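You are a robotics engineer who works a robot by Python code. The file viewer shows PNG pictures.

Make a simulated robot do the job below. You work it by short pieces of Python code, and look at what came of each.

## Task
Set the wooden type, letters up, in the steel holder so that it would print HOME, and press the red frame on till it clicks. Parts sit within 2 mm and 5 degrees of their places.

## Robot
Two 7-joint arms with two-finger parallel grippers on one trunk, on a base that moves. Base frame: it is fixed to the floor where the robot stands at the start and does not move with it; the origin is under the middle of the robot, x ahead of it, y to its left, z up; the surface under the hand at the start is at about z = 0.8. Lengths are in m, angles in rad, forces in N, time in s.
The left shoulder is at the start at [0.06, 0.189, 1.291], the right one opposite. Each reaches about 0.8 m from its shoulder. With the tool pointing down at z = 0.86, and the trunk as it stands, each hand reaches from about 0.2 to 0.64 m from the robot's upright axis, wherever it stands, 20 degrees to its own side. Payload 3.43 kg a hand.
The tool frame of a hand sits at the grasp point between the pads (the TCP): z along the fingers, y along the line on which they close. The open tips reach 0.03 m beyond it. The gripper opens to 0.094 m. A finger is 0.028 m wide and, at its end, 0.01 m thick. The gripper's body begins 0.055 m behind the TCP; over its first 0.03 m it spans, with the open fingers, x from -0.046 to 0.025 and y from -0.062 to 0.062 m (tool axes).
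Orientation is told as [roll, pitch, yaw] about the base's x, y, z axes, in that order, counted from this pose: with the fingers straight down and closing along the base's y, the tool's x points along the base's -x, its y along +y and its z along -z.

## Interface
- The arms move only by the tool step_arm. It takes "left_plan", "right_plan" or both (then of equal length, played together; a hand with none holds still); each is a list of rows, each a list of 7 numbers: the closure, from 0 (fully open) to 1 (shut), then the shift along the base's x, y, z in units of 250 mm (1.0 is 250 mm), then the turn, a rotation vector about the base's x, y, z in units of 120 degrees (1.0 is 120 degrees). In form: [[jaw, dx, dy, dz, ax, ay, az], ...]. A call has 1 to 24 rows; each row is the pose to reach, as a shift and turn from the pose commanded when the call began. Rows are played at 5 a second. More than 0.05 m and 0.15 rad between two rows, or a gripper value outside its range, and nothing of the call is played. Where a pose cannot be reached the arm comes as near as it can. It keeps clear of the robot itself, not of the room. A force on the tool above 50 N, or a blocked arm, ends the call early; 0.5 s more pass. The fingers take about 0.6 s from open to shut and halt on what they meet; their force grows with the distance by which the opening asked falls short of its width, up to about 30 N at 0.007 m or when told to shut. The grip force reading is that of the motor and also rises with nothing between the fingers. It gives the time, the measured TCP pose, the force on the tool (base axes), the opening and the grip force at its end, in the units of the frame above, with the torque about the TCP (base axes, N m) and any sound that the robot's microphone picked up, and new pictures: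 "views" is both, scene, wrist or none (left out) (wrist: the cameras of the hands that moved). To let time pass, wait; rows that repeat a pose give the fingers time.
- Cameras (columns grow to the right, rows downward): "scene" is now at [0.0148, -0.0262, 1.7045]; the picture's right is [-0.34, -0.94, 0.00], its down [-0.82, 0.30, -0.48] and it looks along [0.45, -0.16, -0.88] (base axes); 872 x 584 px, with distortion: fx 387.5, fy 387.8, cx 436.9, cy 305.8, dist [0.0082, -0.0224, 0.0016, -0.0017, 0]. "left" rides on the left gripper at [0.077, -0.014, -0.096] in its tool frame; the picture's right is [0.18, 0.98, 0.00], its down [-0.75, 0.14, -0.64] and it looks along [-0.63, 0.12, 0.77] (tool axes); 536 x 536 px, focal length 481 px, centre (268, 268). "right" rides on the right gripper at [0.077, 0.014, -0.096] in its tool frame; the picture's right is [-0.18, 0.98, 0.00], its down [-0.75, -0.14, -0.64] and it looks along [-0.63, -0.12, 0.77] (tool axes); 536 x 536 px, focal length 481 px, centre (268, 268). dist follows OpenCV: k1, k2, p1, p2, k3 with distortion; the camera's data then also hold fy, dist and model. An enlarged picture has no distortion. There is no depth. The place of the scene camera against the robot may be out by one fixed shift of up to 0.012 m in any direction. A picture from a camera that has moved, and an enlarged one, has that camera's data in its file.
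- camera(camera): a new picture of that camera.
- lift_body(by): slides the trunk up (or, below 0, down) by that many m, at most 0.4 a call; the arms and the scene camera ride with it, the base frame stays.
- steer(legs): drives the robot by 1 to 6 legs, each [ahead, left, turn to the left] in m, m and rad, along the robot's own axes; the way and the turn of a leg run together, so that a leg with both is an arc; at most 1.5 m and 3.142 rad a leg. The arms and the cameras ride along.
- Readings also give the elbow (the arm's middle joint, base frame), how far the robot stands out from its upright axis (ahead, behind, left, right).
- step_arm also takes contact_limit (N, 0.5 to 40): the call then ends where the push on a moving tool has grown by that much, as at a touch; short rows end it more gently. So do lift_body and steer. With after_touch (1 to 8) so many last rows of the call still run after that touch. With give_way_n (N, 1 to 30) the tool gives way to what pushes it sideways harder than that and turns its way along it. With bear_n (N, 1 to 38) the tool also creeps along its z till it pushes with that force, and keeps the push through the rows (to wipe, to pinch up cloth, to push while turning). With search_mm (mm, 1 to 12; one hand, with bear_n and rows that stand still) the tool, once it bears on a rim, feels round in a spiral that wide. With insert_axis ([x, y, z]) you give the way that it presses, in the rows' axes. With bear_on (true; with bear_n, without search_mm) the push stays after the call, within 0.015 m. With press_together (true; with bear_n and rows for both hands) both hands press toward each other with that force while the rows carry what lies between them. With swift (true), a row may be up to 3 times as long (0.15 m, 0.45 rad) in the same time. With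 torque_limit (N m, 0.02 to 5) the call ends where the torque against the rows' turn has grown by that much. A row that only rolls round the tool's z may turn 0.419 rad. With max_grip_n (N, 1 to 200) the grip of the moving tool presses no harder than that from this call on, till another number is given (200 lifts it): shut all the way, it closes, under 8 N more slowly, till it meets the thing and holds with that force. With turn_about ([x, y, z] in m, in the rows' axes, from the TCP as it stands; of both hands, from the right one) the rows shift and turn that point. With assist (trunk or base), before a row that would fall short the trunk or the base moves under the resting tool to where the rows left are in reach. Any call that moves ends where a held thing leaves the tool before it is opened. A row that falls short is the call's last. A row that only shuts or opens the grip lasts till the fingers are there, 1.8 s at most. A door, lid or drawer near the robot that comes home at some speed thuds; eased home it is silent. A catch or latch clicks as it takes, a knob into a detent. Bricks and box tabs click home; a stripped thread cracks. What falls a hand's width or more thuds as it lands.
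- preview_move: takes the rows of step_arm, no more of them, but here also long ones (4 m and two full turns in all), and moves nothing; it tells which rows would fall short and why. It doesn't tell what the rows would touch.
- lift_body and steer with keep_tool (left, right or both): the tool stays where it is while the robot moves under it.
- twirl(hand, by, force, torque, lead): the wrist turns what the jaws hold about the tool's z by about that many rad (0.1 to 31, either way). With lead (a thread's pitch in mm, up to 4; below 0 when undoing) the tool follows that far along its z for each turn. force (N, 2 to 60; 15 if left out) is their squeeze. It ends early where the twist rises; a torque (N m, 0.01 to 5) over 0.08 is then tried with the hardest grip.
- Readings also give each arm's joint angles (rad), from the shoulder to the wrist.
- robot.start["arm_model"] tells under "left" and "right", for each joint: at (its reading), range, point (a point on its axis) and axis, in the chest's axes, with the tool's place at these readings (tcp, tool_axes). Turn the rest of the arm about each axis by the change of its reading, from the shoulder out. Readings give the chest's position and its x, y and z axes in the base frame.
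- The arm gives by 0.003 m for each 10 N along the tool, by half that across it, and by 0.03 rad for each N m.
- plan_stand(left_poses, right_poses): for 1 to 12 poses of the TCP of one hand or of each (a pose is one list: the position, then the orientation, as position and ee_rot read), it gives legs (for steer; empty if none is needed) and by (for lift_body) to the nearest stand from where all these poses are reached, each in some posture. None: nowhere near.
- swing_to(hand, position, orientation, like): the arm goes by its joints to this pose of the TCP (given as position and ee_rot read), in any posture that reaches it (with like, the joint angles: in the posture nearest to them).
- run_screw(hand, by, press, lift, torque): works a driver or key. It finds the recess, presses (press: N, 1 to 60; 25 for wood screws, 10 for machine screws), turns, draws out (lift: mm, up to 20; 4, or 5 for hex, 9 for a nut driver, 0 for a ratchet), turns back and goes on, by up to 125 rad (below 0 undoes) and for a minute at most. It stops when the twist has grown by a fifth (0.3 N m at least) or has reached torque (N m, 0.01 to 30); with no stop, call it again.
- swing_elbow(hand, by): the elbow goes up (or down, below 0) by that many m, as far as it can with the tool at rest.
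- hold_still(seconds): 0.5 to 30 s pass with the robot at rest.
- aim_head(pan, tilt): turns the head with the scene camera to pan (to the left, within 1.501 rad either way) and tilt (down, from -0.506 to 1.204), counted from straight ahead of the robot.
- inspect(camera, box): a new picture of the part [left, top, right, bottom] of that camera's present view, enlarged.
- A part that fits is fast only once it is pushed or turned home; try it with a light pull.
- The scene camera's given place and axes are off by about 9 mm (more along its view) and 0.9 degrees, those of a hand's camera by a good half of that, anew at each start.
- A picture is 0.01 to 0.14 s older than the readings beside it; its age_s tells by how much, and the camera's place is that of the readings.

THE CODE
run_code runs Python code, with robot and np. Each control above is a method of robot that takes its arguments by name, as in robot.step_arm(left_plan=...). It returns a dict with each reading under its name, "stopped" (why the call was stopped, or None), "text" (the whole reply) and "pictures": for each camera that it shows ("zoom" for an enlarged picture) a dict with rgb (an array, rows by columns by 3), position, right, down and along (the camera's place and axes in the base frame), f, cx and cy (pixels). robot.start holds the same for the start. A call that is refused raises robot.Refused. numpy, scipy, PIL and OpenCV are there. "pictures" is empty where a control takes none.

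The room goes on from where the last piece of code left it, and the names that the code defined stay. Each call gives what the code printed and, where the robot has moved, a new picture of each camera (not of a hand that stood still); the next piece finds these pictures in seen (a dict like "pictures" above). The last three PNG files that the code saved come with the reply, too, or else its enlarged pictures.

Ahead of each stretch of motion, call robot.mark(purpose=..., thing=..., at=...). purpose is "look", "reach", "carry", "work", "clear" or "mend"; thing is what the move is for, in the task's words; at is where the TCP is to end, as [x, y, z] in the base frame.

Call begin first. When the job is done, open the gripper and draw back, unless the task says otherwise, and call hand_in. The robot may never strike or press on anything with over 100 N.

Request:
begin()

```text
The code runs in /workdir/runs/start0.
time: 0.0
left_position: [0.3849, 0.1522, 1.0839]
left_ee_rot: [0.0, 0.003, -0.001]
left_contact_force: [-0.7, 0.0, -0.7]
left_torque: [0.01, 0.0, 0.02]
left_finger_gap: 0.0942
left_grip_force: 0.1
left_joint angles: [-0.11, 0.353, 0.44, 1.967, 0.0, 0.38, 0.11]
left_elbow: [0.2534, 0.1685, 1.5274]
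right_position: [0.3258, -0.1292, 1.1316]
right_ee_rot: [-0.001, 0.002, -0.001]
right_contact_force: [-0.4, 0.8, 0.9]
right_torque: [-0.02, 0.0, 0.01]
right_finger_gap: 0.0939
right_grip_force: 0.2
right_joint angles: [-0.22, 0.168, 0.316, 2.25, 0.0, 0.408, 0.22]
right_elbow: [0.1891, -0.1611, 1.5723]
trunk travel left (down, up): [-0.863, 0.127]
robot x, y, heading: [0.0029, -0.0007, -0.002]
stands out: [0.431, 0.246, 0.261, 0.267]
chest position: [0.0013, 0.0012, 1.2917]
chest axes: [[1.0, 0.0, -0.0013], [0.0, 1.0, 0.0], [0.0013, 0.0, 1.0]]
head pan, tilt: [-0.347, 1.068]
at 0 s; pictures: scene, right, left
```

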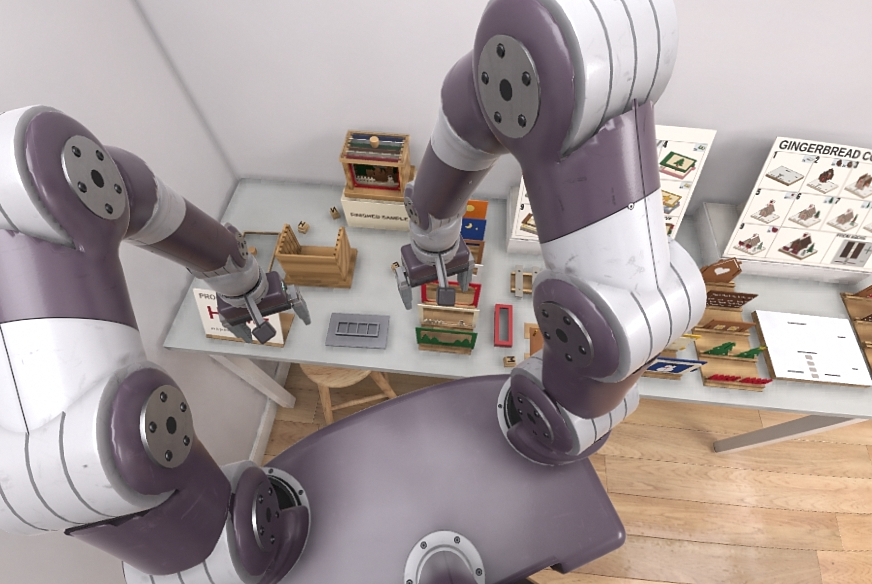

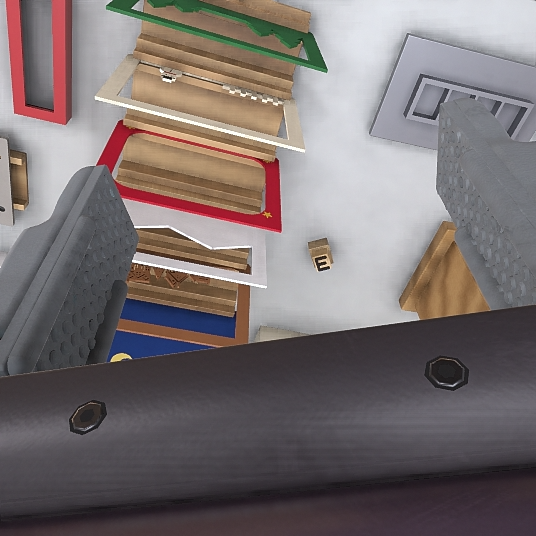

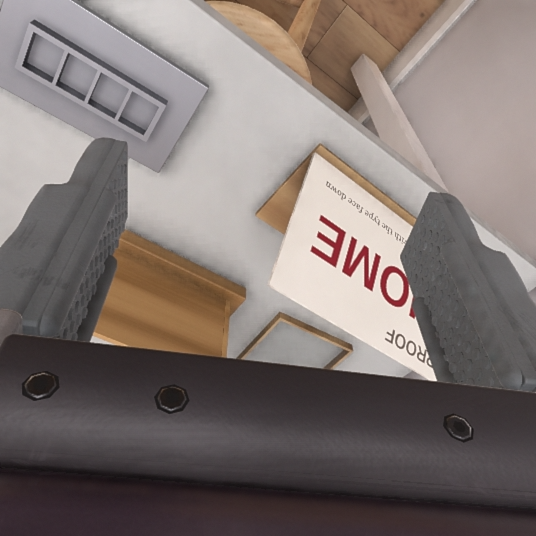

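```python
from PIL import Image
print(robot.start.keys())
for k,v in robot.start['pictures'].items():
    print(k,{a:b for a,b in v.items() if a!='rgb'})
def save(p,name): Image.fromarray(np.asarray(p['rgb']).astype('uint8')).save(name)
Z={}
def zoom(cam,box,name):
    r=robot.inspect(camera=cam,box=box); p=r['pictures']['zoom']; save(p,name+'.png'); Z[name]=p; return p
p=zoom('scene',[170,180,430,380],'a')
print({a:b for a,b in p.items() if a!='rgb'},p['rgb'].shape)
p=zoom('scene',[380,220,600,390],'b')
p=zoom('scene',[280,185,380,255],'c')
```

```text
dict_keys(['stopped', 'text', 'time', 'left_position', 'left_ee_rot', 'left_contact_force', 'left_torque', 'left_finger_gap', 'left_grip_force', 'left_joint angles', 'left_elbow', 'right_position', 'right_ee_rot', 'right_contact_force', 'right_torque', 'right_finger_gap', 'right_grip_force', 'right_joint angles', 'right_elbow', 'trunk travel left (down, up)', 'robot x, y, heading', 'stands out', 'chest position', 'chest axes', 'head pan, tilt', 'pictures', 'arm_model'])
scene {'position': array([ 0.0148, -0.0262,  1.7045]), 'right': array([-3.407e-01, -9.402e-01,  5.000e-04]), 'down': array([-0.8242,  0.2985, -0.4812]), 'along': array([ 0.4523, -0.1644, -0.8766]), 'f': 387.5, 'cx': 436.9, 'cy': 305.8, 'fy': 387.8, 'dist': array([ 0.0082, -0.0224,  0.0016, -0.0017,  0.    ]), 'model': 'radial', 'age_s': 0.045}
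right {'position': array([ 0.2493, -0.1151,  1.2298]), 'right': array([ 1.851e-01,  9.827e-01, -1.000e-04]), 'down': array([ 0.7527, -0.1416,  0.6429]), 'along': array([ 0.6318, -0.119 , -0.7658]), 'f': 481.3, 'cx': 268.0, 'cy': 268.0, 'age_s': 0.031}
left {'position': array([0.3098, 0.1407, 1.1794]), 'right': array([-1.830e-01,  9.831e-01,  5.000e-04]), 'down': array([0.755 , 0.1402, 0.6405]), 'along': array([ 0.6297,  0.1176, -0.7679]), 'f': 481.3, 'cx': 268.0, 'cy': 268.0, 'age_s': 0.043}
{'position': array([ 0.0148, -0.0262,  1.7045]), 'right': array([-3.407e-01, -9.402e-01,  5.000e-04]), 'down': array([-0.8242,  0.2985, -0.4812]), 'along': array([ 0.4523, -0.1644, -0.8766]), 'f': 1128.6, 'cx': 834.6, 'cy': 367.6, 'age_s': 0.045} (583, 872, 3)
at 0 s; pictures: a.png, b.png, c.png
```

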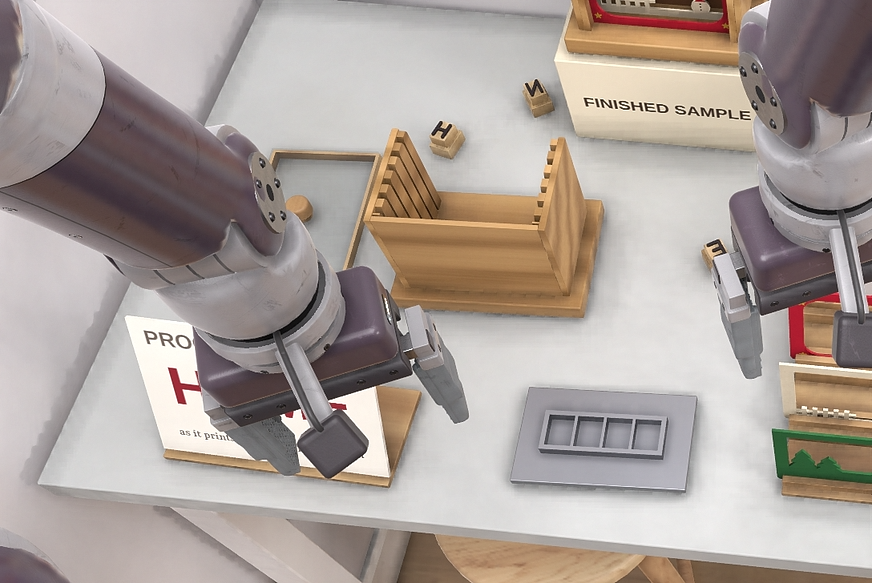

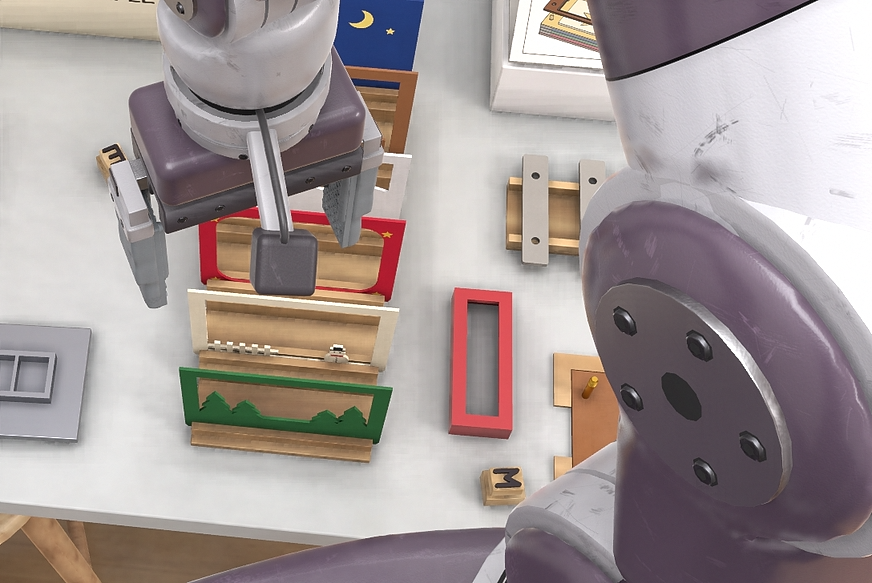

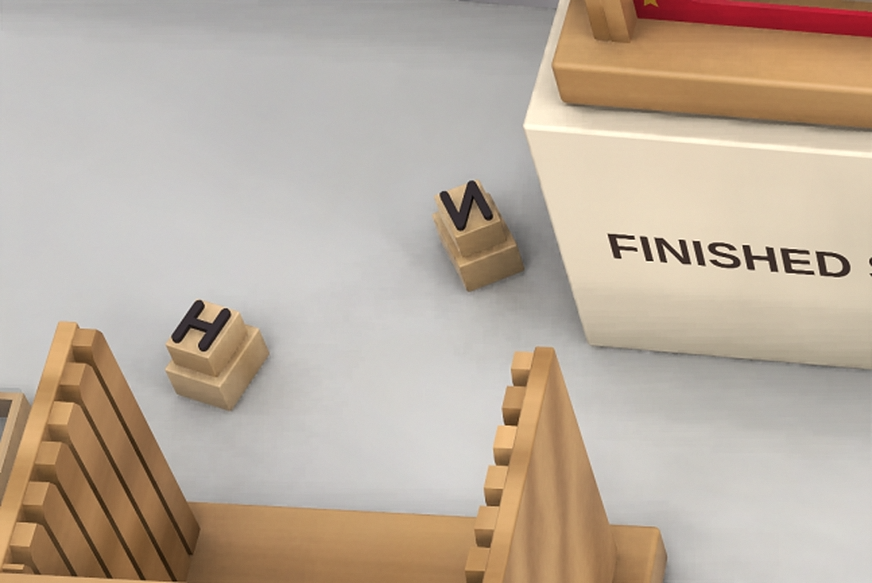

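```python
zoom('scene',[315,300,405,360],'a')
zoom('left',[0,0,220,200],'b')
zoom('right',[280,215,360,295],'c')
```

```text
at 0 s; pictures: a.png, b.png, c.png
```

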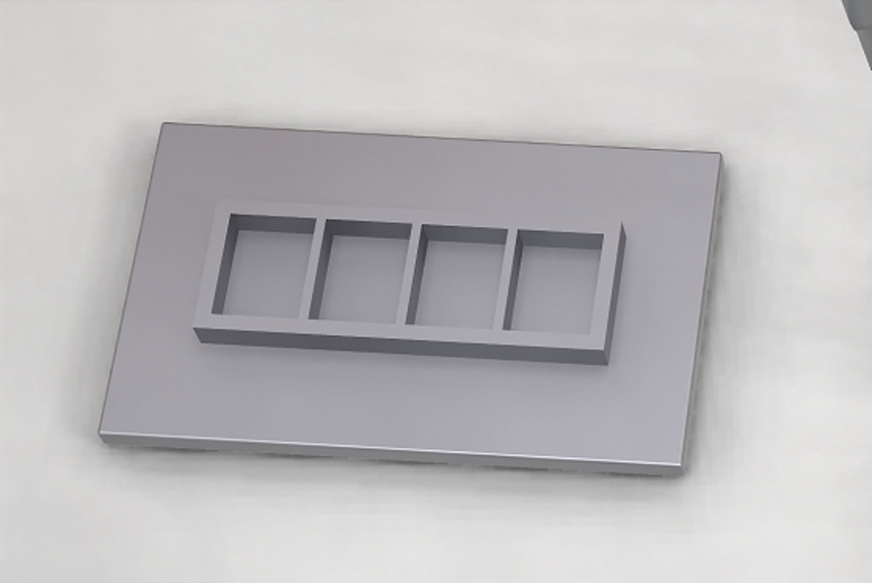

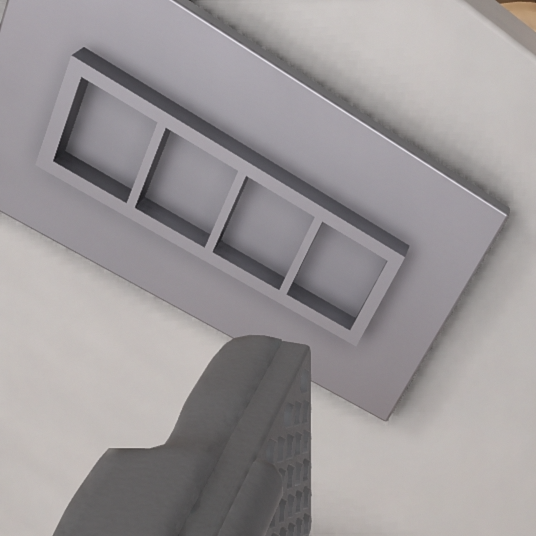

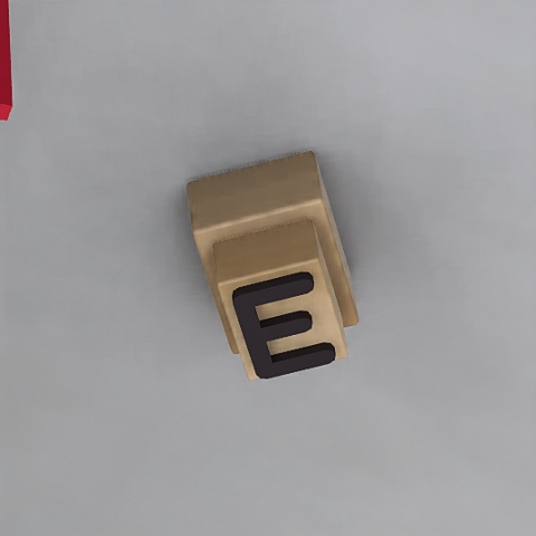

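```python
zoom('scene',[600,200,872,430],'a')
zoom('scene',[470,290,570,380],'b')
zoom('left',[230,130,480,390],'c')
```

```text
at 0 s; pictures: a.png, b.png, c.png
```

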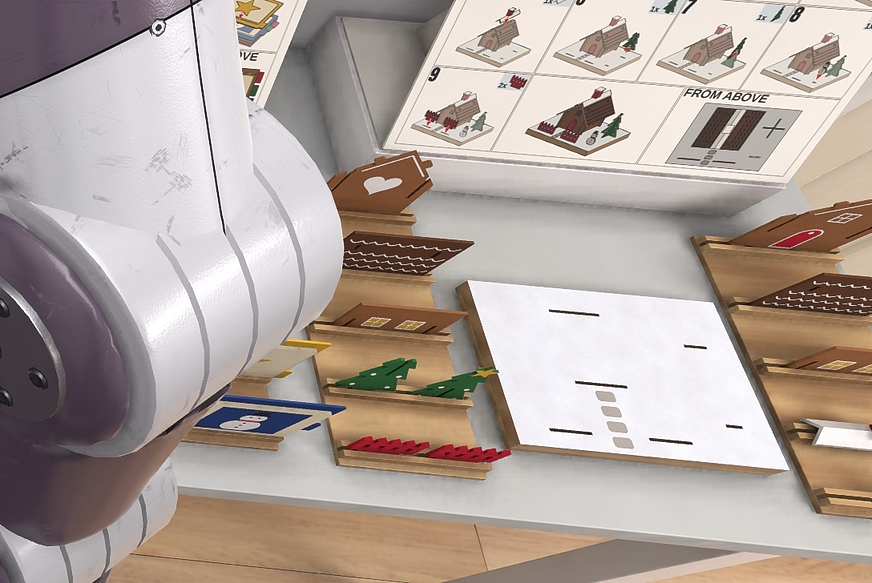

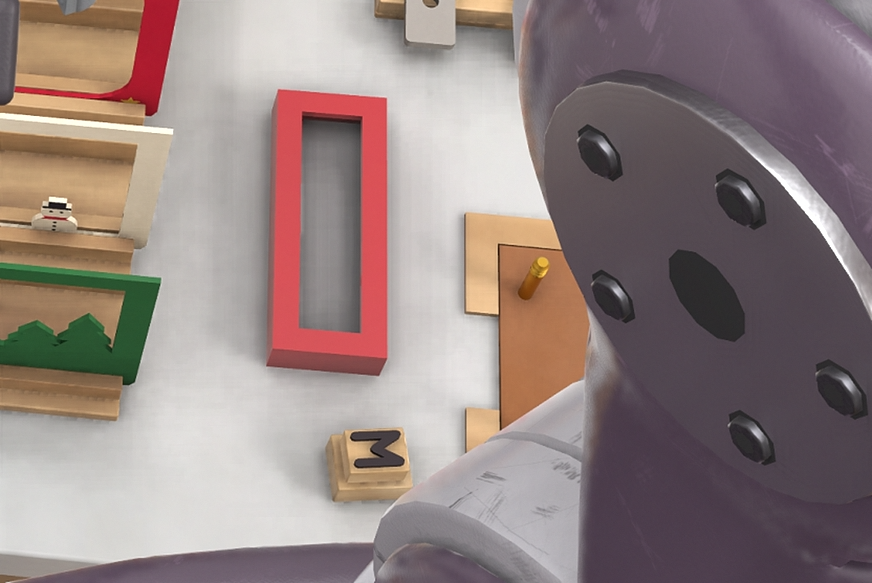

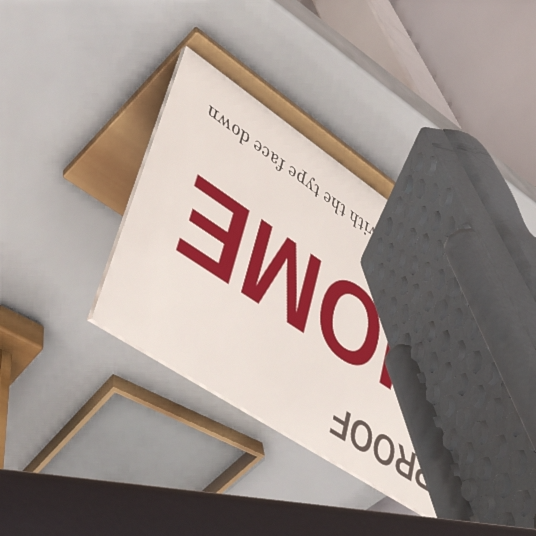

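```python
import cv2
from scipy.spatial.transform import Rotation as R
np.set_printoptions(precision=4,suppress=True,linewidth=150)
def ray(p,u,v):
    fy=p.get('fy',p['f'])
    if 'dist' in p and p['dist'] is not None:
        K=np.array([[p['f'],0,p['cx']],[0,fy,p['cy']],[0,0,1]])
        x,y=cv2.undistortPoints(np.array([[[u,v]]],float),K,np.array(p['dist']))[0,0]
    else: x,y=(u-p['cx'])/p['f'],(v-p['cy'])/fy
    d=np.array(p['along'])+x*np.array(p['right'])+y*np.array(p['down'])
    return np.array(p['position']),d
def bp(p,u,v,z):
    o,d=ray(p,u,v); return o+d*(z-o[2])/d[2]
def proj(p,X):
    X=np.asarray(X,float)-np.array(p['position'])
    z=X@np.array(p['along']); x=X@np.array(p['right'])/z; y=X@np.array(p['down'])/z
    if 'dist' in p and p['dist'] is not None:
        k1,k2,p1,p2,k3=p['dist']; r2=x*x+y*y; s=1+k1*r2+k2*r2*r2+k3*r2**3
        x,y=x*s+2*p1*x*y+p2*(r2+2*x*x), y*s+p1*(r2+2*y*y)+2*p2*x*y
    return np.stack([p['cx']+p['f']*x,p['cy']+p.get('fy',p['f'])*y],-1)
def tri(obs):
    A=np.zeros((3,3));b=np.zeros(3)
    for p,u,v in obs:
        o,d=ray(p,u,v); d=d/np.linalg.norm(d); M=np.eye(3)-np.outer(d,d); A+=M;b+=M@o
    X=np.linalg.solve(A,b)
    return X,[np.round(proj(p,X)-[u,v],1) for p,u,v in obs]
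def topview(p,x0,x1,y0,y1,z,res,name=None,grid=0.1):
    xs=np.arange(x1,x0,-res); ys=np.arange(y1,y0,-res)
    G=np.stack([*np.meshgrid(xs,ys,indexing='ij'),np.full((len(xs),len(ys)),z)],-1)
    uv=proj(p,G).astype('float32')
    im=cv2.remap(np.asarray(p['rgb']).astype('uint8'),uv[...,0],uv[...,1],cv2.INTER_CUBIC)
    if grid:
        for x in np.arange(np.ceil(x0/grid)*grid,x1,grid):
            r=int(round((x1-x)/res)); cv2.line(im,(0,r),(im.shape[1],r),(0,160,255),1); cv2.putText(im,f'{x:.3f}',(2,r-2),0,0.4,(0,0,255),1)
        for y in np.arange(np.ceil(y0/grid)*grid,y1,grid):
            c=int(round((y1-y)/res)); cv2.line(im,(c,0),(c,im.shape[0]),(0,160,255),1); cv2.putText(im,f'{y:.3f}',(c+2,12),0,0.4,(0,0,255),1)
    if name: Image.fromarray(im).save(name)
    return im
S0=robot.start['pictures']['scene'];L0=robot.start['pictures']['left'];R0=robot.start['pictures']['right']
topview(S0,0.0,0.95,-0.7,0.55,0.8,0.001,'a.png')
for n,(u,v) in dict(H=(303,229),N=(335,214),E=(396,268),M=(509,363),holder=(357,330),frame=(503,326)).items(): print(n,bp(S0,u,v,0.81))
print(bp(R0,319,252,0.81))
print(robot.start['arm_model'])
```

```text
H [0.8538 0.0891 0.81  ]
N [ 0.8789 -0.0124  0.81  ]
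E [ 0.6278 -0.1279  0.81  ]
M [ 0.2673 -0.3051  0.81  ]
holder [0.4796 0.0209 0.81  ]
frame [ 0.3633 -0.3331  0.81  ]
[ 0.5834 -0.1205  0.81  ]
{'left': {'at': [-0.10943, 0.35238, 0.44052, 1.96768, 0.0, 0.38083, 0.10943], 'range': [[-2.25147, 2.25147], [-0.31416, 2.70526], [-0.45379, 1.65806], [0.03491, 2.56563], [-2.86234, 2.86234], [-2.00713, 0.95993], [-3.00197, 3.00197]], 'point': [[0.0585, 0.1888, -0.0995], [0.0584, 0.1888, 0.0005], [0.1126, 0.1828, 0.1496], [0.2491, 0.1677, 0.2364], [0.3132, 0.1607, 0.1691], [0.3814, 0.1533, -0.0016], [0.3815, 0.1533, -0.0716]], 'axis': [[-0.0013, 0.0, 1.0], [0.1093, 0.994, 0.0002], [0.1093, 0.994, 0.0002], [0.1093, 0.994, 0.0002], [-0.3707, 0.0406, 0.9279], [0.1094, 0.994, 0.0002], [-0.0014, -0.0001, 1.0]], 'slides': [False, False, False, False, False, False, False], 'tcp': [0.3817, 0.1533, -0.2066], 'tool_axes': [[-1.0, 0.0001, -0.0014], [0.0001, 1.0, 0.0001], [0.0014, 0.0001, -1.0]]}, 'right': {'at': [-0.21991, 0.16755, 0.3159, 2.24973, -0.00017, 0.40823, 0.22009], 'range': [[-2.25147, 2.25147], [-0.31416, 2.70526], [-0.45379, 1.65806], [0.03491, 2.56563], [-2.86234, 2.86234], [-2.00713, 0.95993], [-3.00197, 3.00197]], 'point': [[0.0585, -0.1889, -0.0995], [0.0584, -0.1889, 0.0005], [0.084, -0.1831, 0.157], [0.1858, -0.1603, 0.2816], [0.2505, -0.1459, 0.2161], [0.322, -0.1299, 0.0473], [0.3221, -0.1299, -0.0227]], 'axis': [[0.0013, 0.0, -1.0], [-0.2181, 0.9759, -0.0002], [-0.2181, 0.9759, -0.0002], [-0.2181, 0.9759, -0.0002], [0.3888, 0.0867, -0.9172], [-0.2182, 0.9759, -0.0003], [0.0015, 0.0001, -1.0]], 'slides': [False, False, False, False, False, False, False], 'tcp': [0.3223, -0.1299, -0.1577], 'tool_axes': [[-1.0, 0.0, -0.0015], [0.0, 1.0, 0.0001], [0.0015, 0.0001, -1.0]]}}
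at 0 s; pictures: a.png
```

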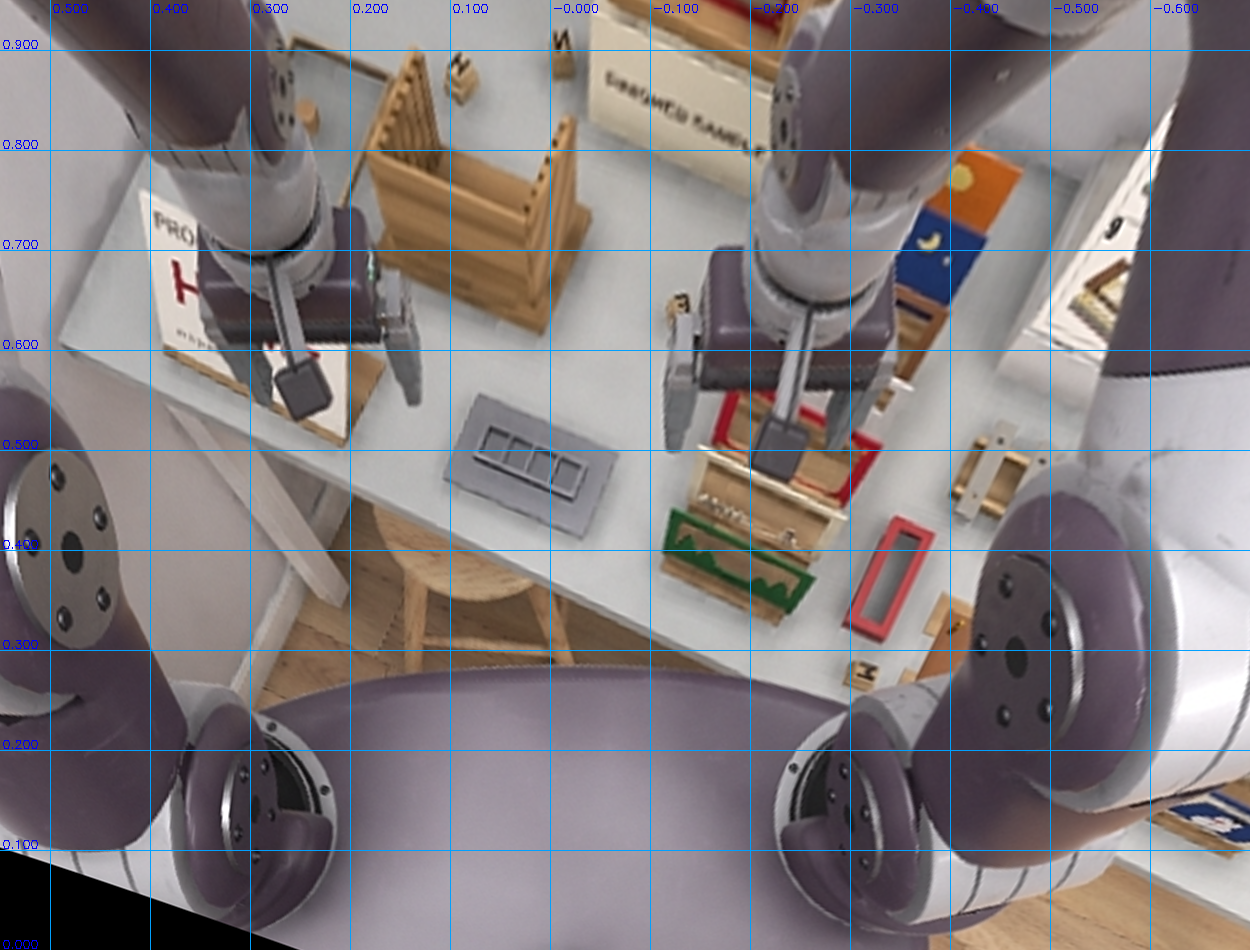

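```python
a=zoom('scene',[315,300,405,360],'a')
b=zoom('left',[0,0,220,200],'b')
c=zoom('right',[356,10,536,190],'c')
d=zoom('scene',[375,250,415,285],'d')
e=zoom('right',[280,215,360,295],'e')
# holder rim outer top corners
print(tri([(a,192,327),(b,405,257)]))
print(tri([(a,604,350),(b,72,55)]))
print(tri([(a,99,433),(b,507,214)]))
print(tri([(a,163,123),(b,386,420)]))
print(tri([(a,230,213),(b,351,330)]))
print(tri([(a,603,233),(b,54,160)]))
```

```text
(array([0.4841, 0.0817, 0.794 ]), [array([-3.6, 46.6]), array([-17.1,  32.8])])
(array([ 0.4381, -0.0188,  0.7994]), [array([-3.1, 47.1]), array([-17.2,  38.2])])
(array([0.4596, 0.1124, 0.802 ]), [array([-13.7,  47.3]), array([-24.9,  30.6])])
(array([0.5698, 0.0758, 0.7556]), [array([10.3, 38.8]), array([-4.9, 27.7])])
(array([0.5207, 0.0638, 0.7809]), [array([ 4.4, 43.7]), array([-10.3,  31.6])])
(array([ 0.4728, -0.0291,  0.795 ]), [array([ 2., 46.]), array([-12.4,  37. ])])
at 0 s; pictures: c.png, d.png, e.png
```

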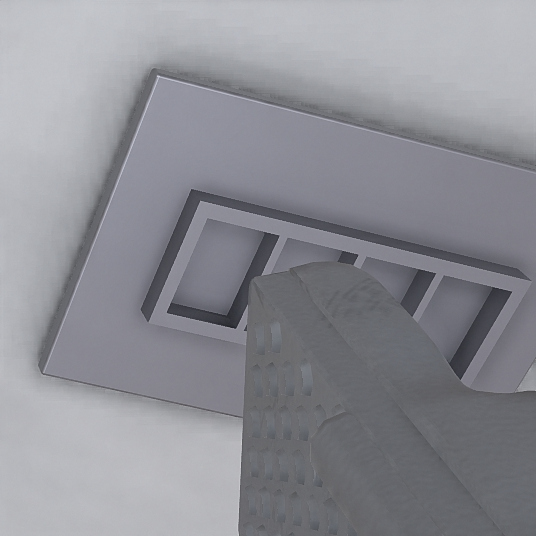

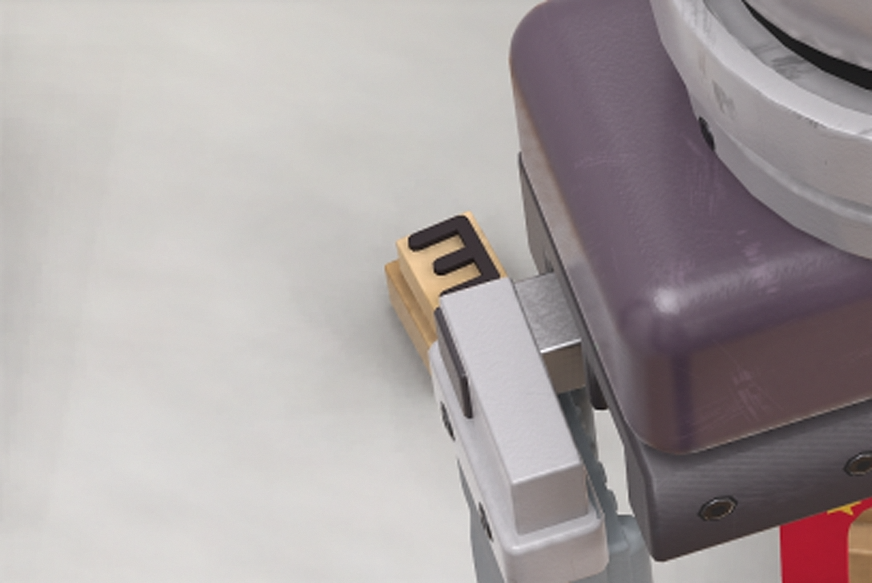

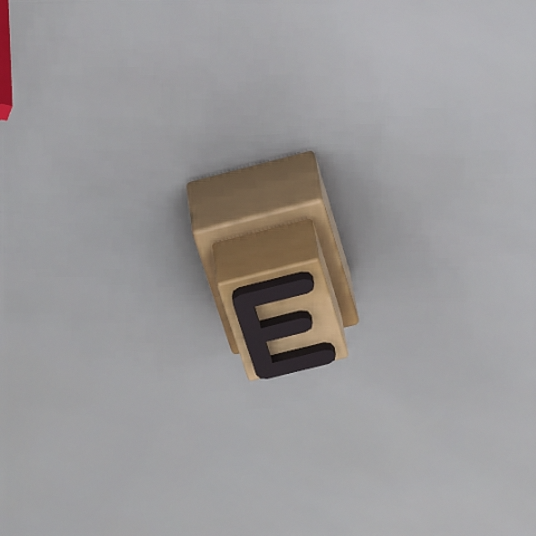

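```python
print(tri([(c,200,201),(b,72,55)]))
print(tri([(c,532,281),(b,405,257)]))
print(tri([(c,148,321),(b,36,163)]))
print(tri([(c,208,217),(b,81,77)]))
print(tri([(c,170,303),(b,54,160)]))
print(tri([(c,200,201),(a,604,350)]))
print(tri([(c,532,281),(a,192,327)]))
print(tri([(c,158,75),(a,683,465)]))
print(tri([(c,42,373),(a,721,153)]))
print(tri([(e,347,357),(d,396,240)]))
print(tri([(e,249,380),(d,470,212)]))
A0,B0,C0,D0,E0=a,b,c,d,e
zoom('scene',[200,170,340,290],'a')
zoom('right',[0,0,268,268],'b')
zoom('right',[100,170,380,400],'c')
```

```text
(array([ 0.4193, -0.0093,  0.8037]), [array([-0.8, 19.6]), array([  2.3, -19.6])])
(array([0.4611, 0.0893, 0.8059]), [array([-1.3, 18.3]), array([  3.4, -16.4])])
(array([ 0.4533, -0.0242,  0.8036]), [array([ 0.1, 17.3]), array([  2.1, -17.2])])
(array([ 0.4245, -0.007 ,  0.8046]), [array([-0.7, 20.4]), array([  2.4, -20.3])])
(array([ 0.4495, -0.0178,  0.8048]), [array([ 0.1, 21.8]), array([  2.5, -21.6])])
(array([ 0.3889, -0.0278,  0.9008]), [array([23.3, 50.7]), array([32.8, 42.9])])
(array([0.4456, 0.0679, 0.8596]), [array([ 9.4, 55.8]), array([24.7, 55.6])])
(array([ 0.3554, -0.0379,  0.9066]), [array([28.4, 41.4]), array([33.9, 31. ])])
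(array([ 0.4268, -0.0666,  0.9002]), [array([17.9, 55.3]), array([28.9, 52.3])])
(array([ 0.6794, -0.1179,  0.7445]), [array([-42.2,  58.7]), array([-29.1,  56.5])])
(array([ 0.6985, -0.1385,  0.7226]), [array([-42. ,  48.5]), array([-31.2,  48.4])])
at 0 s; pictures: a.png, b.png, c.png
```

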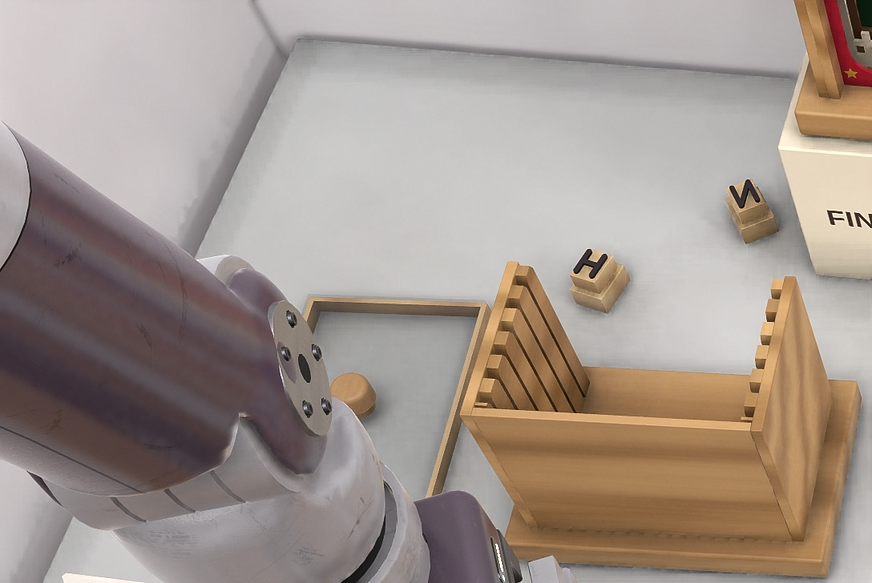

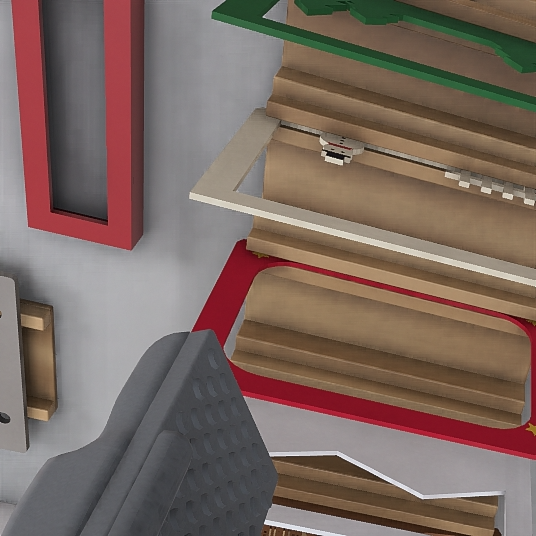

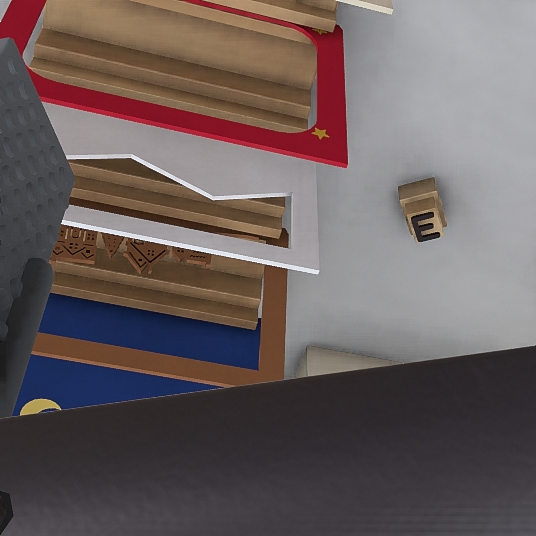

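```python
a=zoom('scene',[180,330,440,490],'a')
b=zoom('left',[180,0,536,280],'b')
c=zoom('scene',[560,350,872,584],'c')
```

```text
at 0 s; pictures: a.png, b.png, c.png
```

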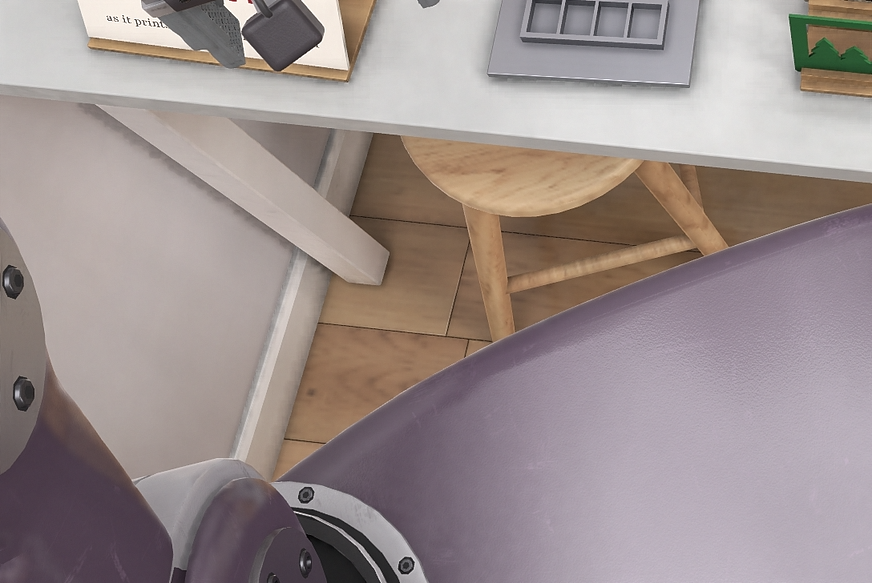

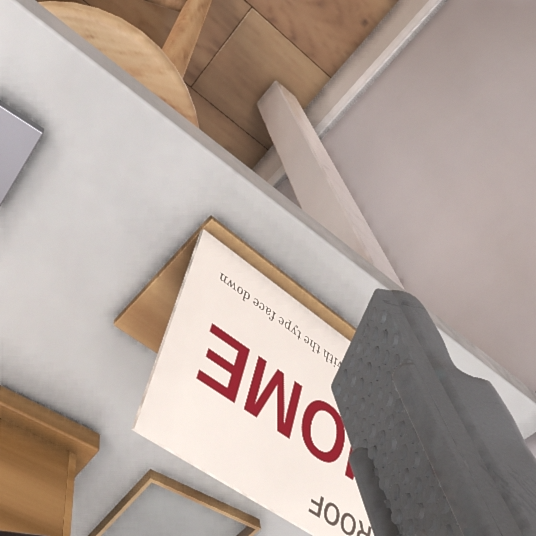

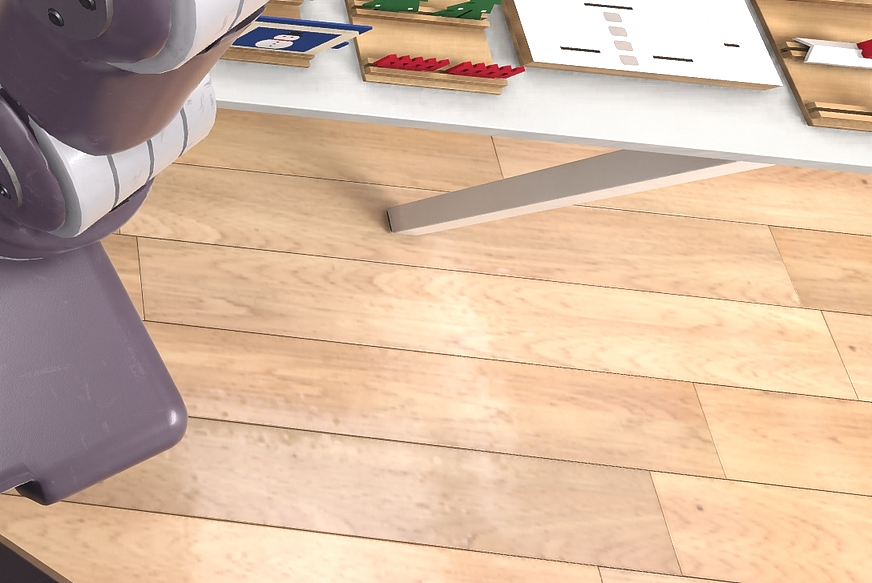

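```python
th=np.radians(-23); n_=np.array([np.cos(th),np.sin(th),0]); t_=np.array([-np.sin(th),np.cos(th),0])
def dl(X): return np.array([X@n_,X@t_,X[2]])
print('leg foot',dl(bp(a,380,285,0)),dl(bp(b,277,82,0)))
print('wall',dl(bp(a,318,323,0)))
print('leg-seat',tri([(a,482,210),(b,175,65)]))
for z in (0.42,0.48):
    print(z,[dl(bp(a,u,v,z)) for u,v in [(402,137),(450,195),(525,217),(600,195),(640,162)]])
for z in (0,0.05,0.1,0.15):
    print(z,dl(bp(a,503,338,z)),dl(bp(a,712,248,z)),dl(bp(b,197,0,z)),dl(bp(a,505,285,z)),dl(bp(a,697,243,z)))
print('edge',dl(bp(b,140,30,0.79)),dl(bp(b,390,278,0.79)))
y67=np.radians(67)
holder=[0.457,0.032,0.84]
r=robot.plan_stand(left_poses=[[0.82,0.09,0.84,0,0,np.radians(45)],[0.82,0.09,0.98,0,0,np.radians(45)],holder+[0,0,y67]],
  right_poses=[[0.25,-0.295,0.84,0,0,np.radians(-23)],[0.59,-0.12,0.84,0,0,np.radians(90)],holder+[0,0,y67],[0.345,-0.32,0.83,0,0,np.radians(-23)]])
print(r['text'])
r=robot.plan_stand(left_poses=[[0.82,0.09,0.84,0,0,np.radians(45)],[0.82,0.09,0.98,0,0,np.radians(45)],holder+[0,0,y67]])
print(r['text'])
r=robot.plan_stand(right_poses=[[0.82,0.09,0.84,0,0,np.radians(45)],[0.82,0.09,0.98,0,0,np.radians(45)],holder+[0,0,y67]])
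print(r['text'])
```

```text
leg foot [0.4158 0.6314 0.    ] [0.3865 0.6232 0.    ]
wall [0.3632 0.6998 0.    ]
leg-seat (array([0.4929, 0.2019, 0.4699]), [array([-10.7,   9.8]), array([-13.9,   4.5])])
0.42 [array([0.4724, 0.484 , 0.42  ]), array([0.4134, 0.4213, 0.42  ]), array([0.3948, 0.3409, 0.42  ]), array([0.4216, 0.2688, 0.42  ]), array([0.4587, 0.2329, 0.42  ])]
0.48 [array([0.4514, 0.4605, 0.48  ]), array([0.3952, 0.4007, 0.48  ]), array([0.3775, 0.3242, 0.48  ]), array([0.4031, 0.2554, 0.48  ]), array([0.4384, 0.2211, 0.48  ])]
0 [0.3573 0.4584 0.    ] [0.4878 0.2037 0.    ] [0.3644 0.4523 0.    ] [0.4246 0.4683 0.    ] [0.4934 0.2243 0.    ]
0.05 [0.3475 0.4444 0.05  ] [0.4742 0.1972 0.05  ] [0.3588 0.4437 0.05  ] [0.4128 0.4541 0.05  ] [0.4796 0.2172 0.05  ]
0.1 [0.3378 0.4304 0.1   ] [0.4606 0.1906 0.1   ] [0.3531 0.4352 0.1   ] [0.4011 0.4398 0.1   ] [0.4658 0.21   0.1   ]
0.15 [0.328  0.4164 0.15  ] [0.447  0.1841 0.15  ] [0.3474 0.4266 0.15  ] [0.3893 0.4255 0.15  ] [0.4521 0.2029 0.15  ]
edge [0.3004 0.3018 0.79  ] [0.3305 0.5063 0.79  ]
legs: None
by: None
legs: [[0.15, 0.0, 0.0], [0.0, 0.0, -1.047]]
by: -0.1
legs: [[0.15, 0.075, 0.0], [0.0, 0.0, 1.047]]
by: -0.1
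at 0 s; pictures: scene
```

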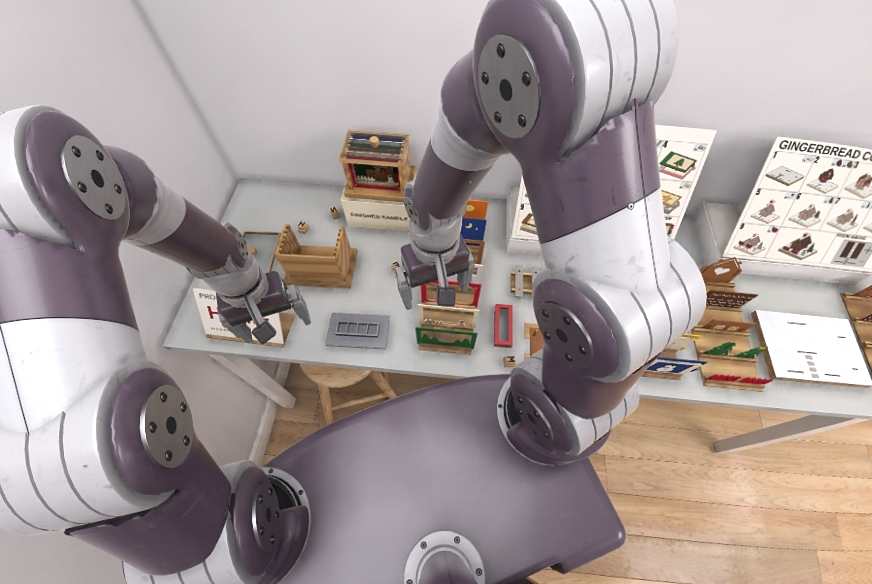

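```python
def hires(cam,k=3):
    # tile enlarged pictures of a hand camera to one big picture
    base=robot.camera(camera=cam)['pictures'][cam]
    H_,W_=base['rgb'].shape[:2]
    out=np.zeros((H_*k,W_*k,3),'uint8')
    P=dict(position=base['position'],right=base['right'],down=base['down'],along=base['along'],f=base['f']*k,cx=base['cx']*k,cy=base['cy']*k)
    m=k+1
    for i in range(m):
        for j in range(m):
            w=W_/k;h=H_/k
            l=j*(W_-w)/(m-1);t=i*(H_-h)/(m-1)
            p=robot.inspect(camera=cam,box=[int(l),int(t),min(W_,int(l+w)+1),min(H_,int(t+h)+1)])['pictures']['zoom']
            u0,u1=int(j*W_*k/m),int((j+1)*W_*k/m); v0,v1=int(i*H_*k/m),int((i+1)*H_*k/m)
            U,V=np.meshgrid(np.arange(u0,u1),np.arange(v0,v1))
            mu=((U+.5-P['cx'])/P['f']*p['f']+p['cx']-.5).astype('float32'); mv=((V+.5-P['cy'])/P['f']*p['f']+p['cy']-.5).astype('float32')
            out[v0:v1,u0:u1]=cv2.remap(np.asarray(p['rgb']).astype('uint8'),mu,mv,cv2.INTER_LINEAR,borderMode=cv2.BORDER_REPLICATE)
    P['rgb']=out
    return P
import time
t0=time.time()
HR0=hires('right');print(time.time()-t0)
HL0=hires('left');HS0=hires('scene')
save(HR0,'a.png');save(HL0,'b.png');save(HS0,'c.png')
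print(time.time()-t0)
```

```text
12.521025896072388
52.676711559295654
at 0 s; pictures: a.png, b.png
```

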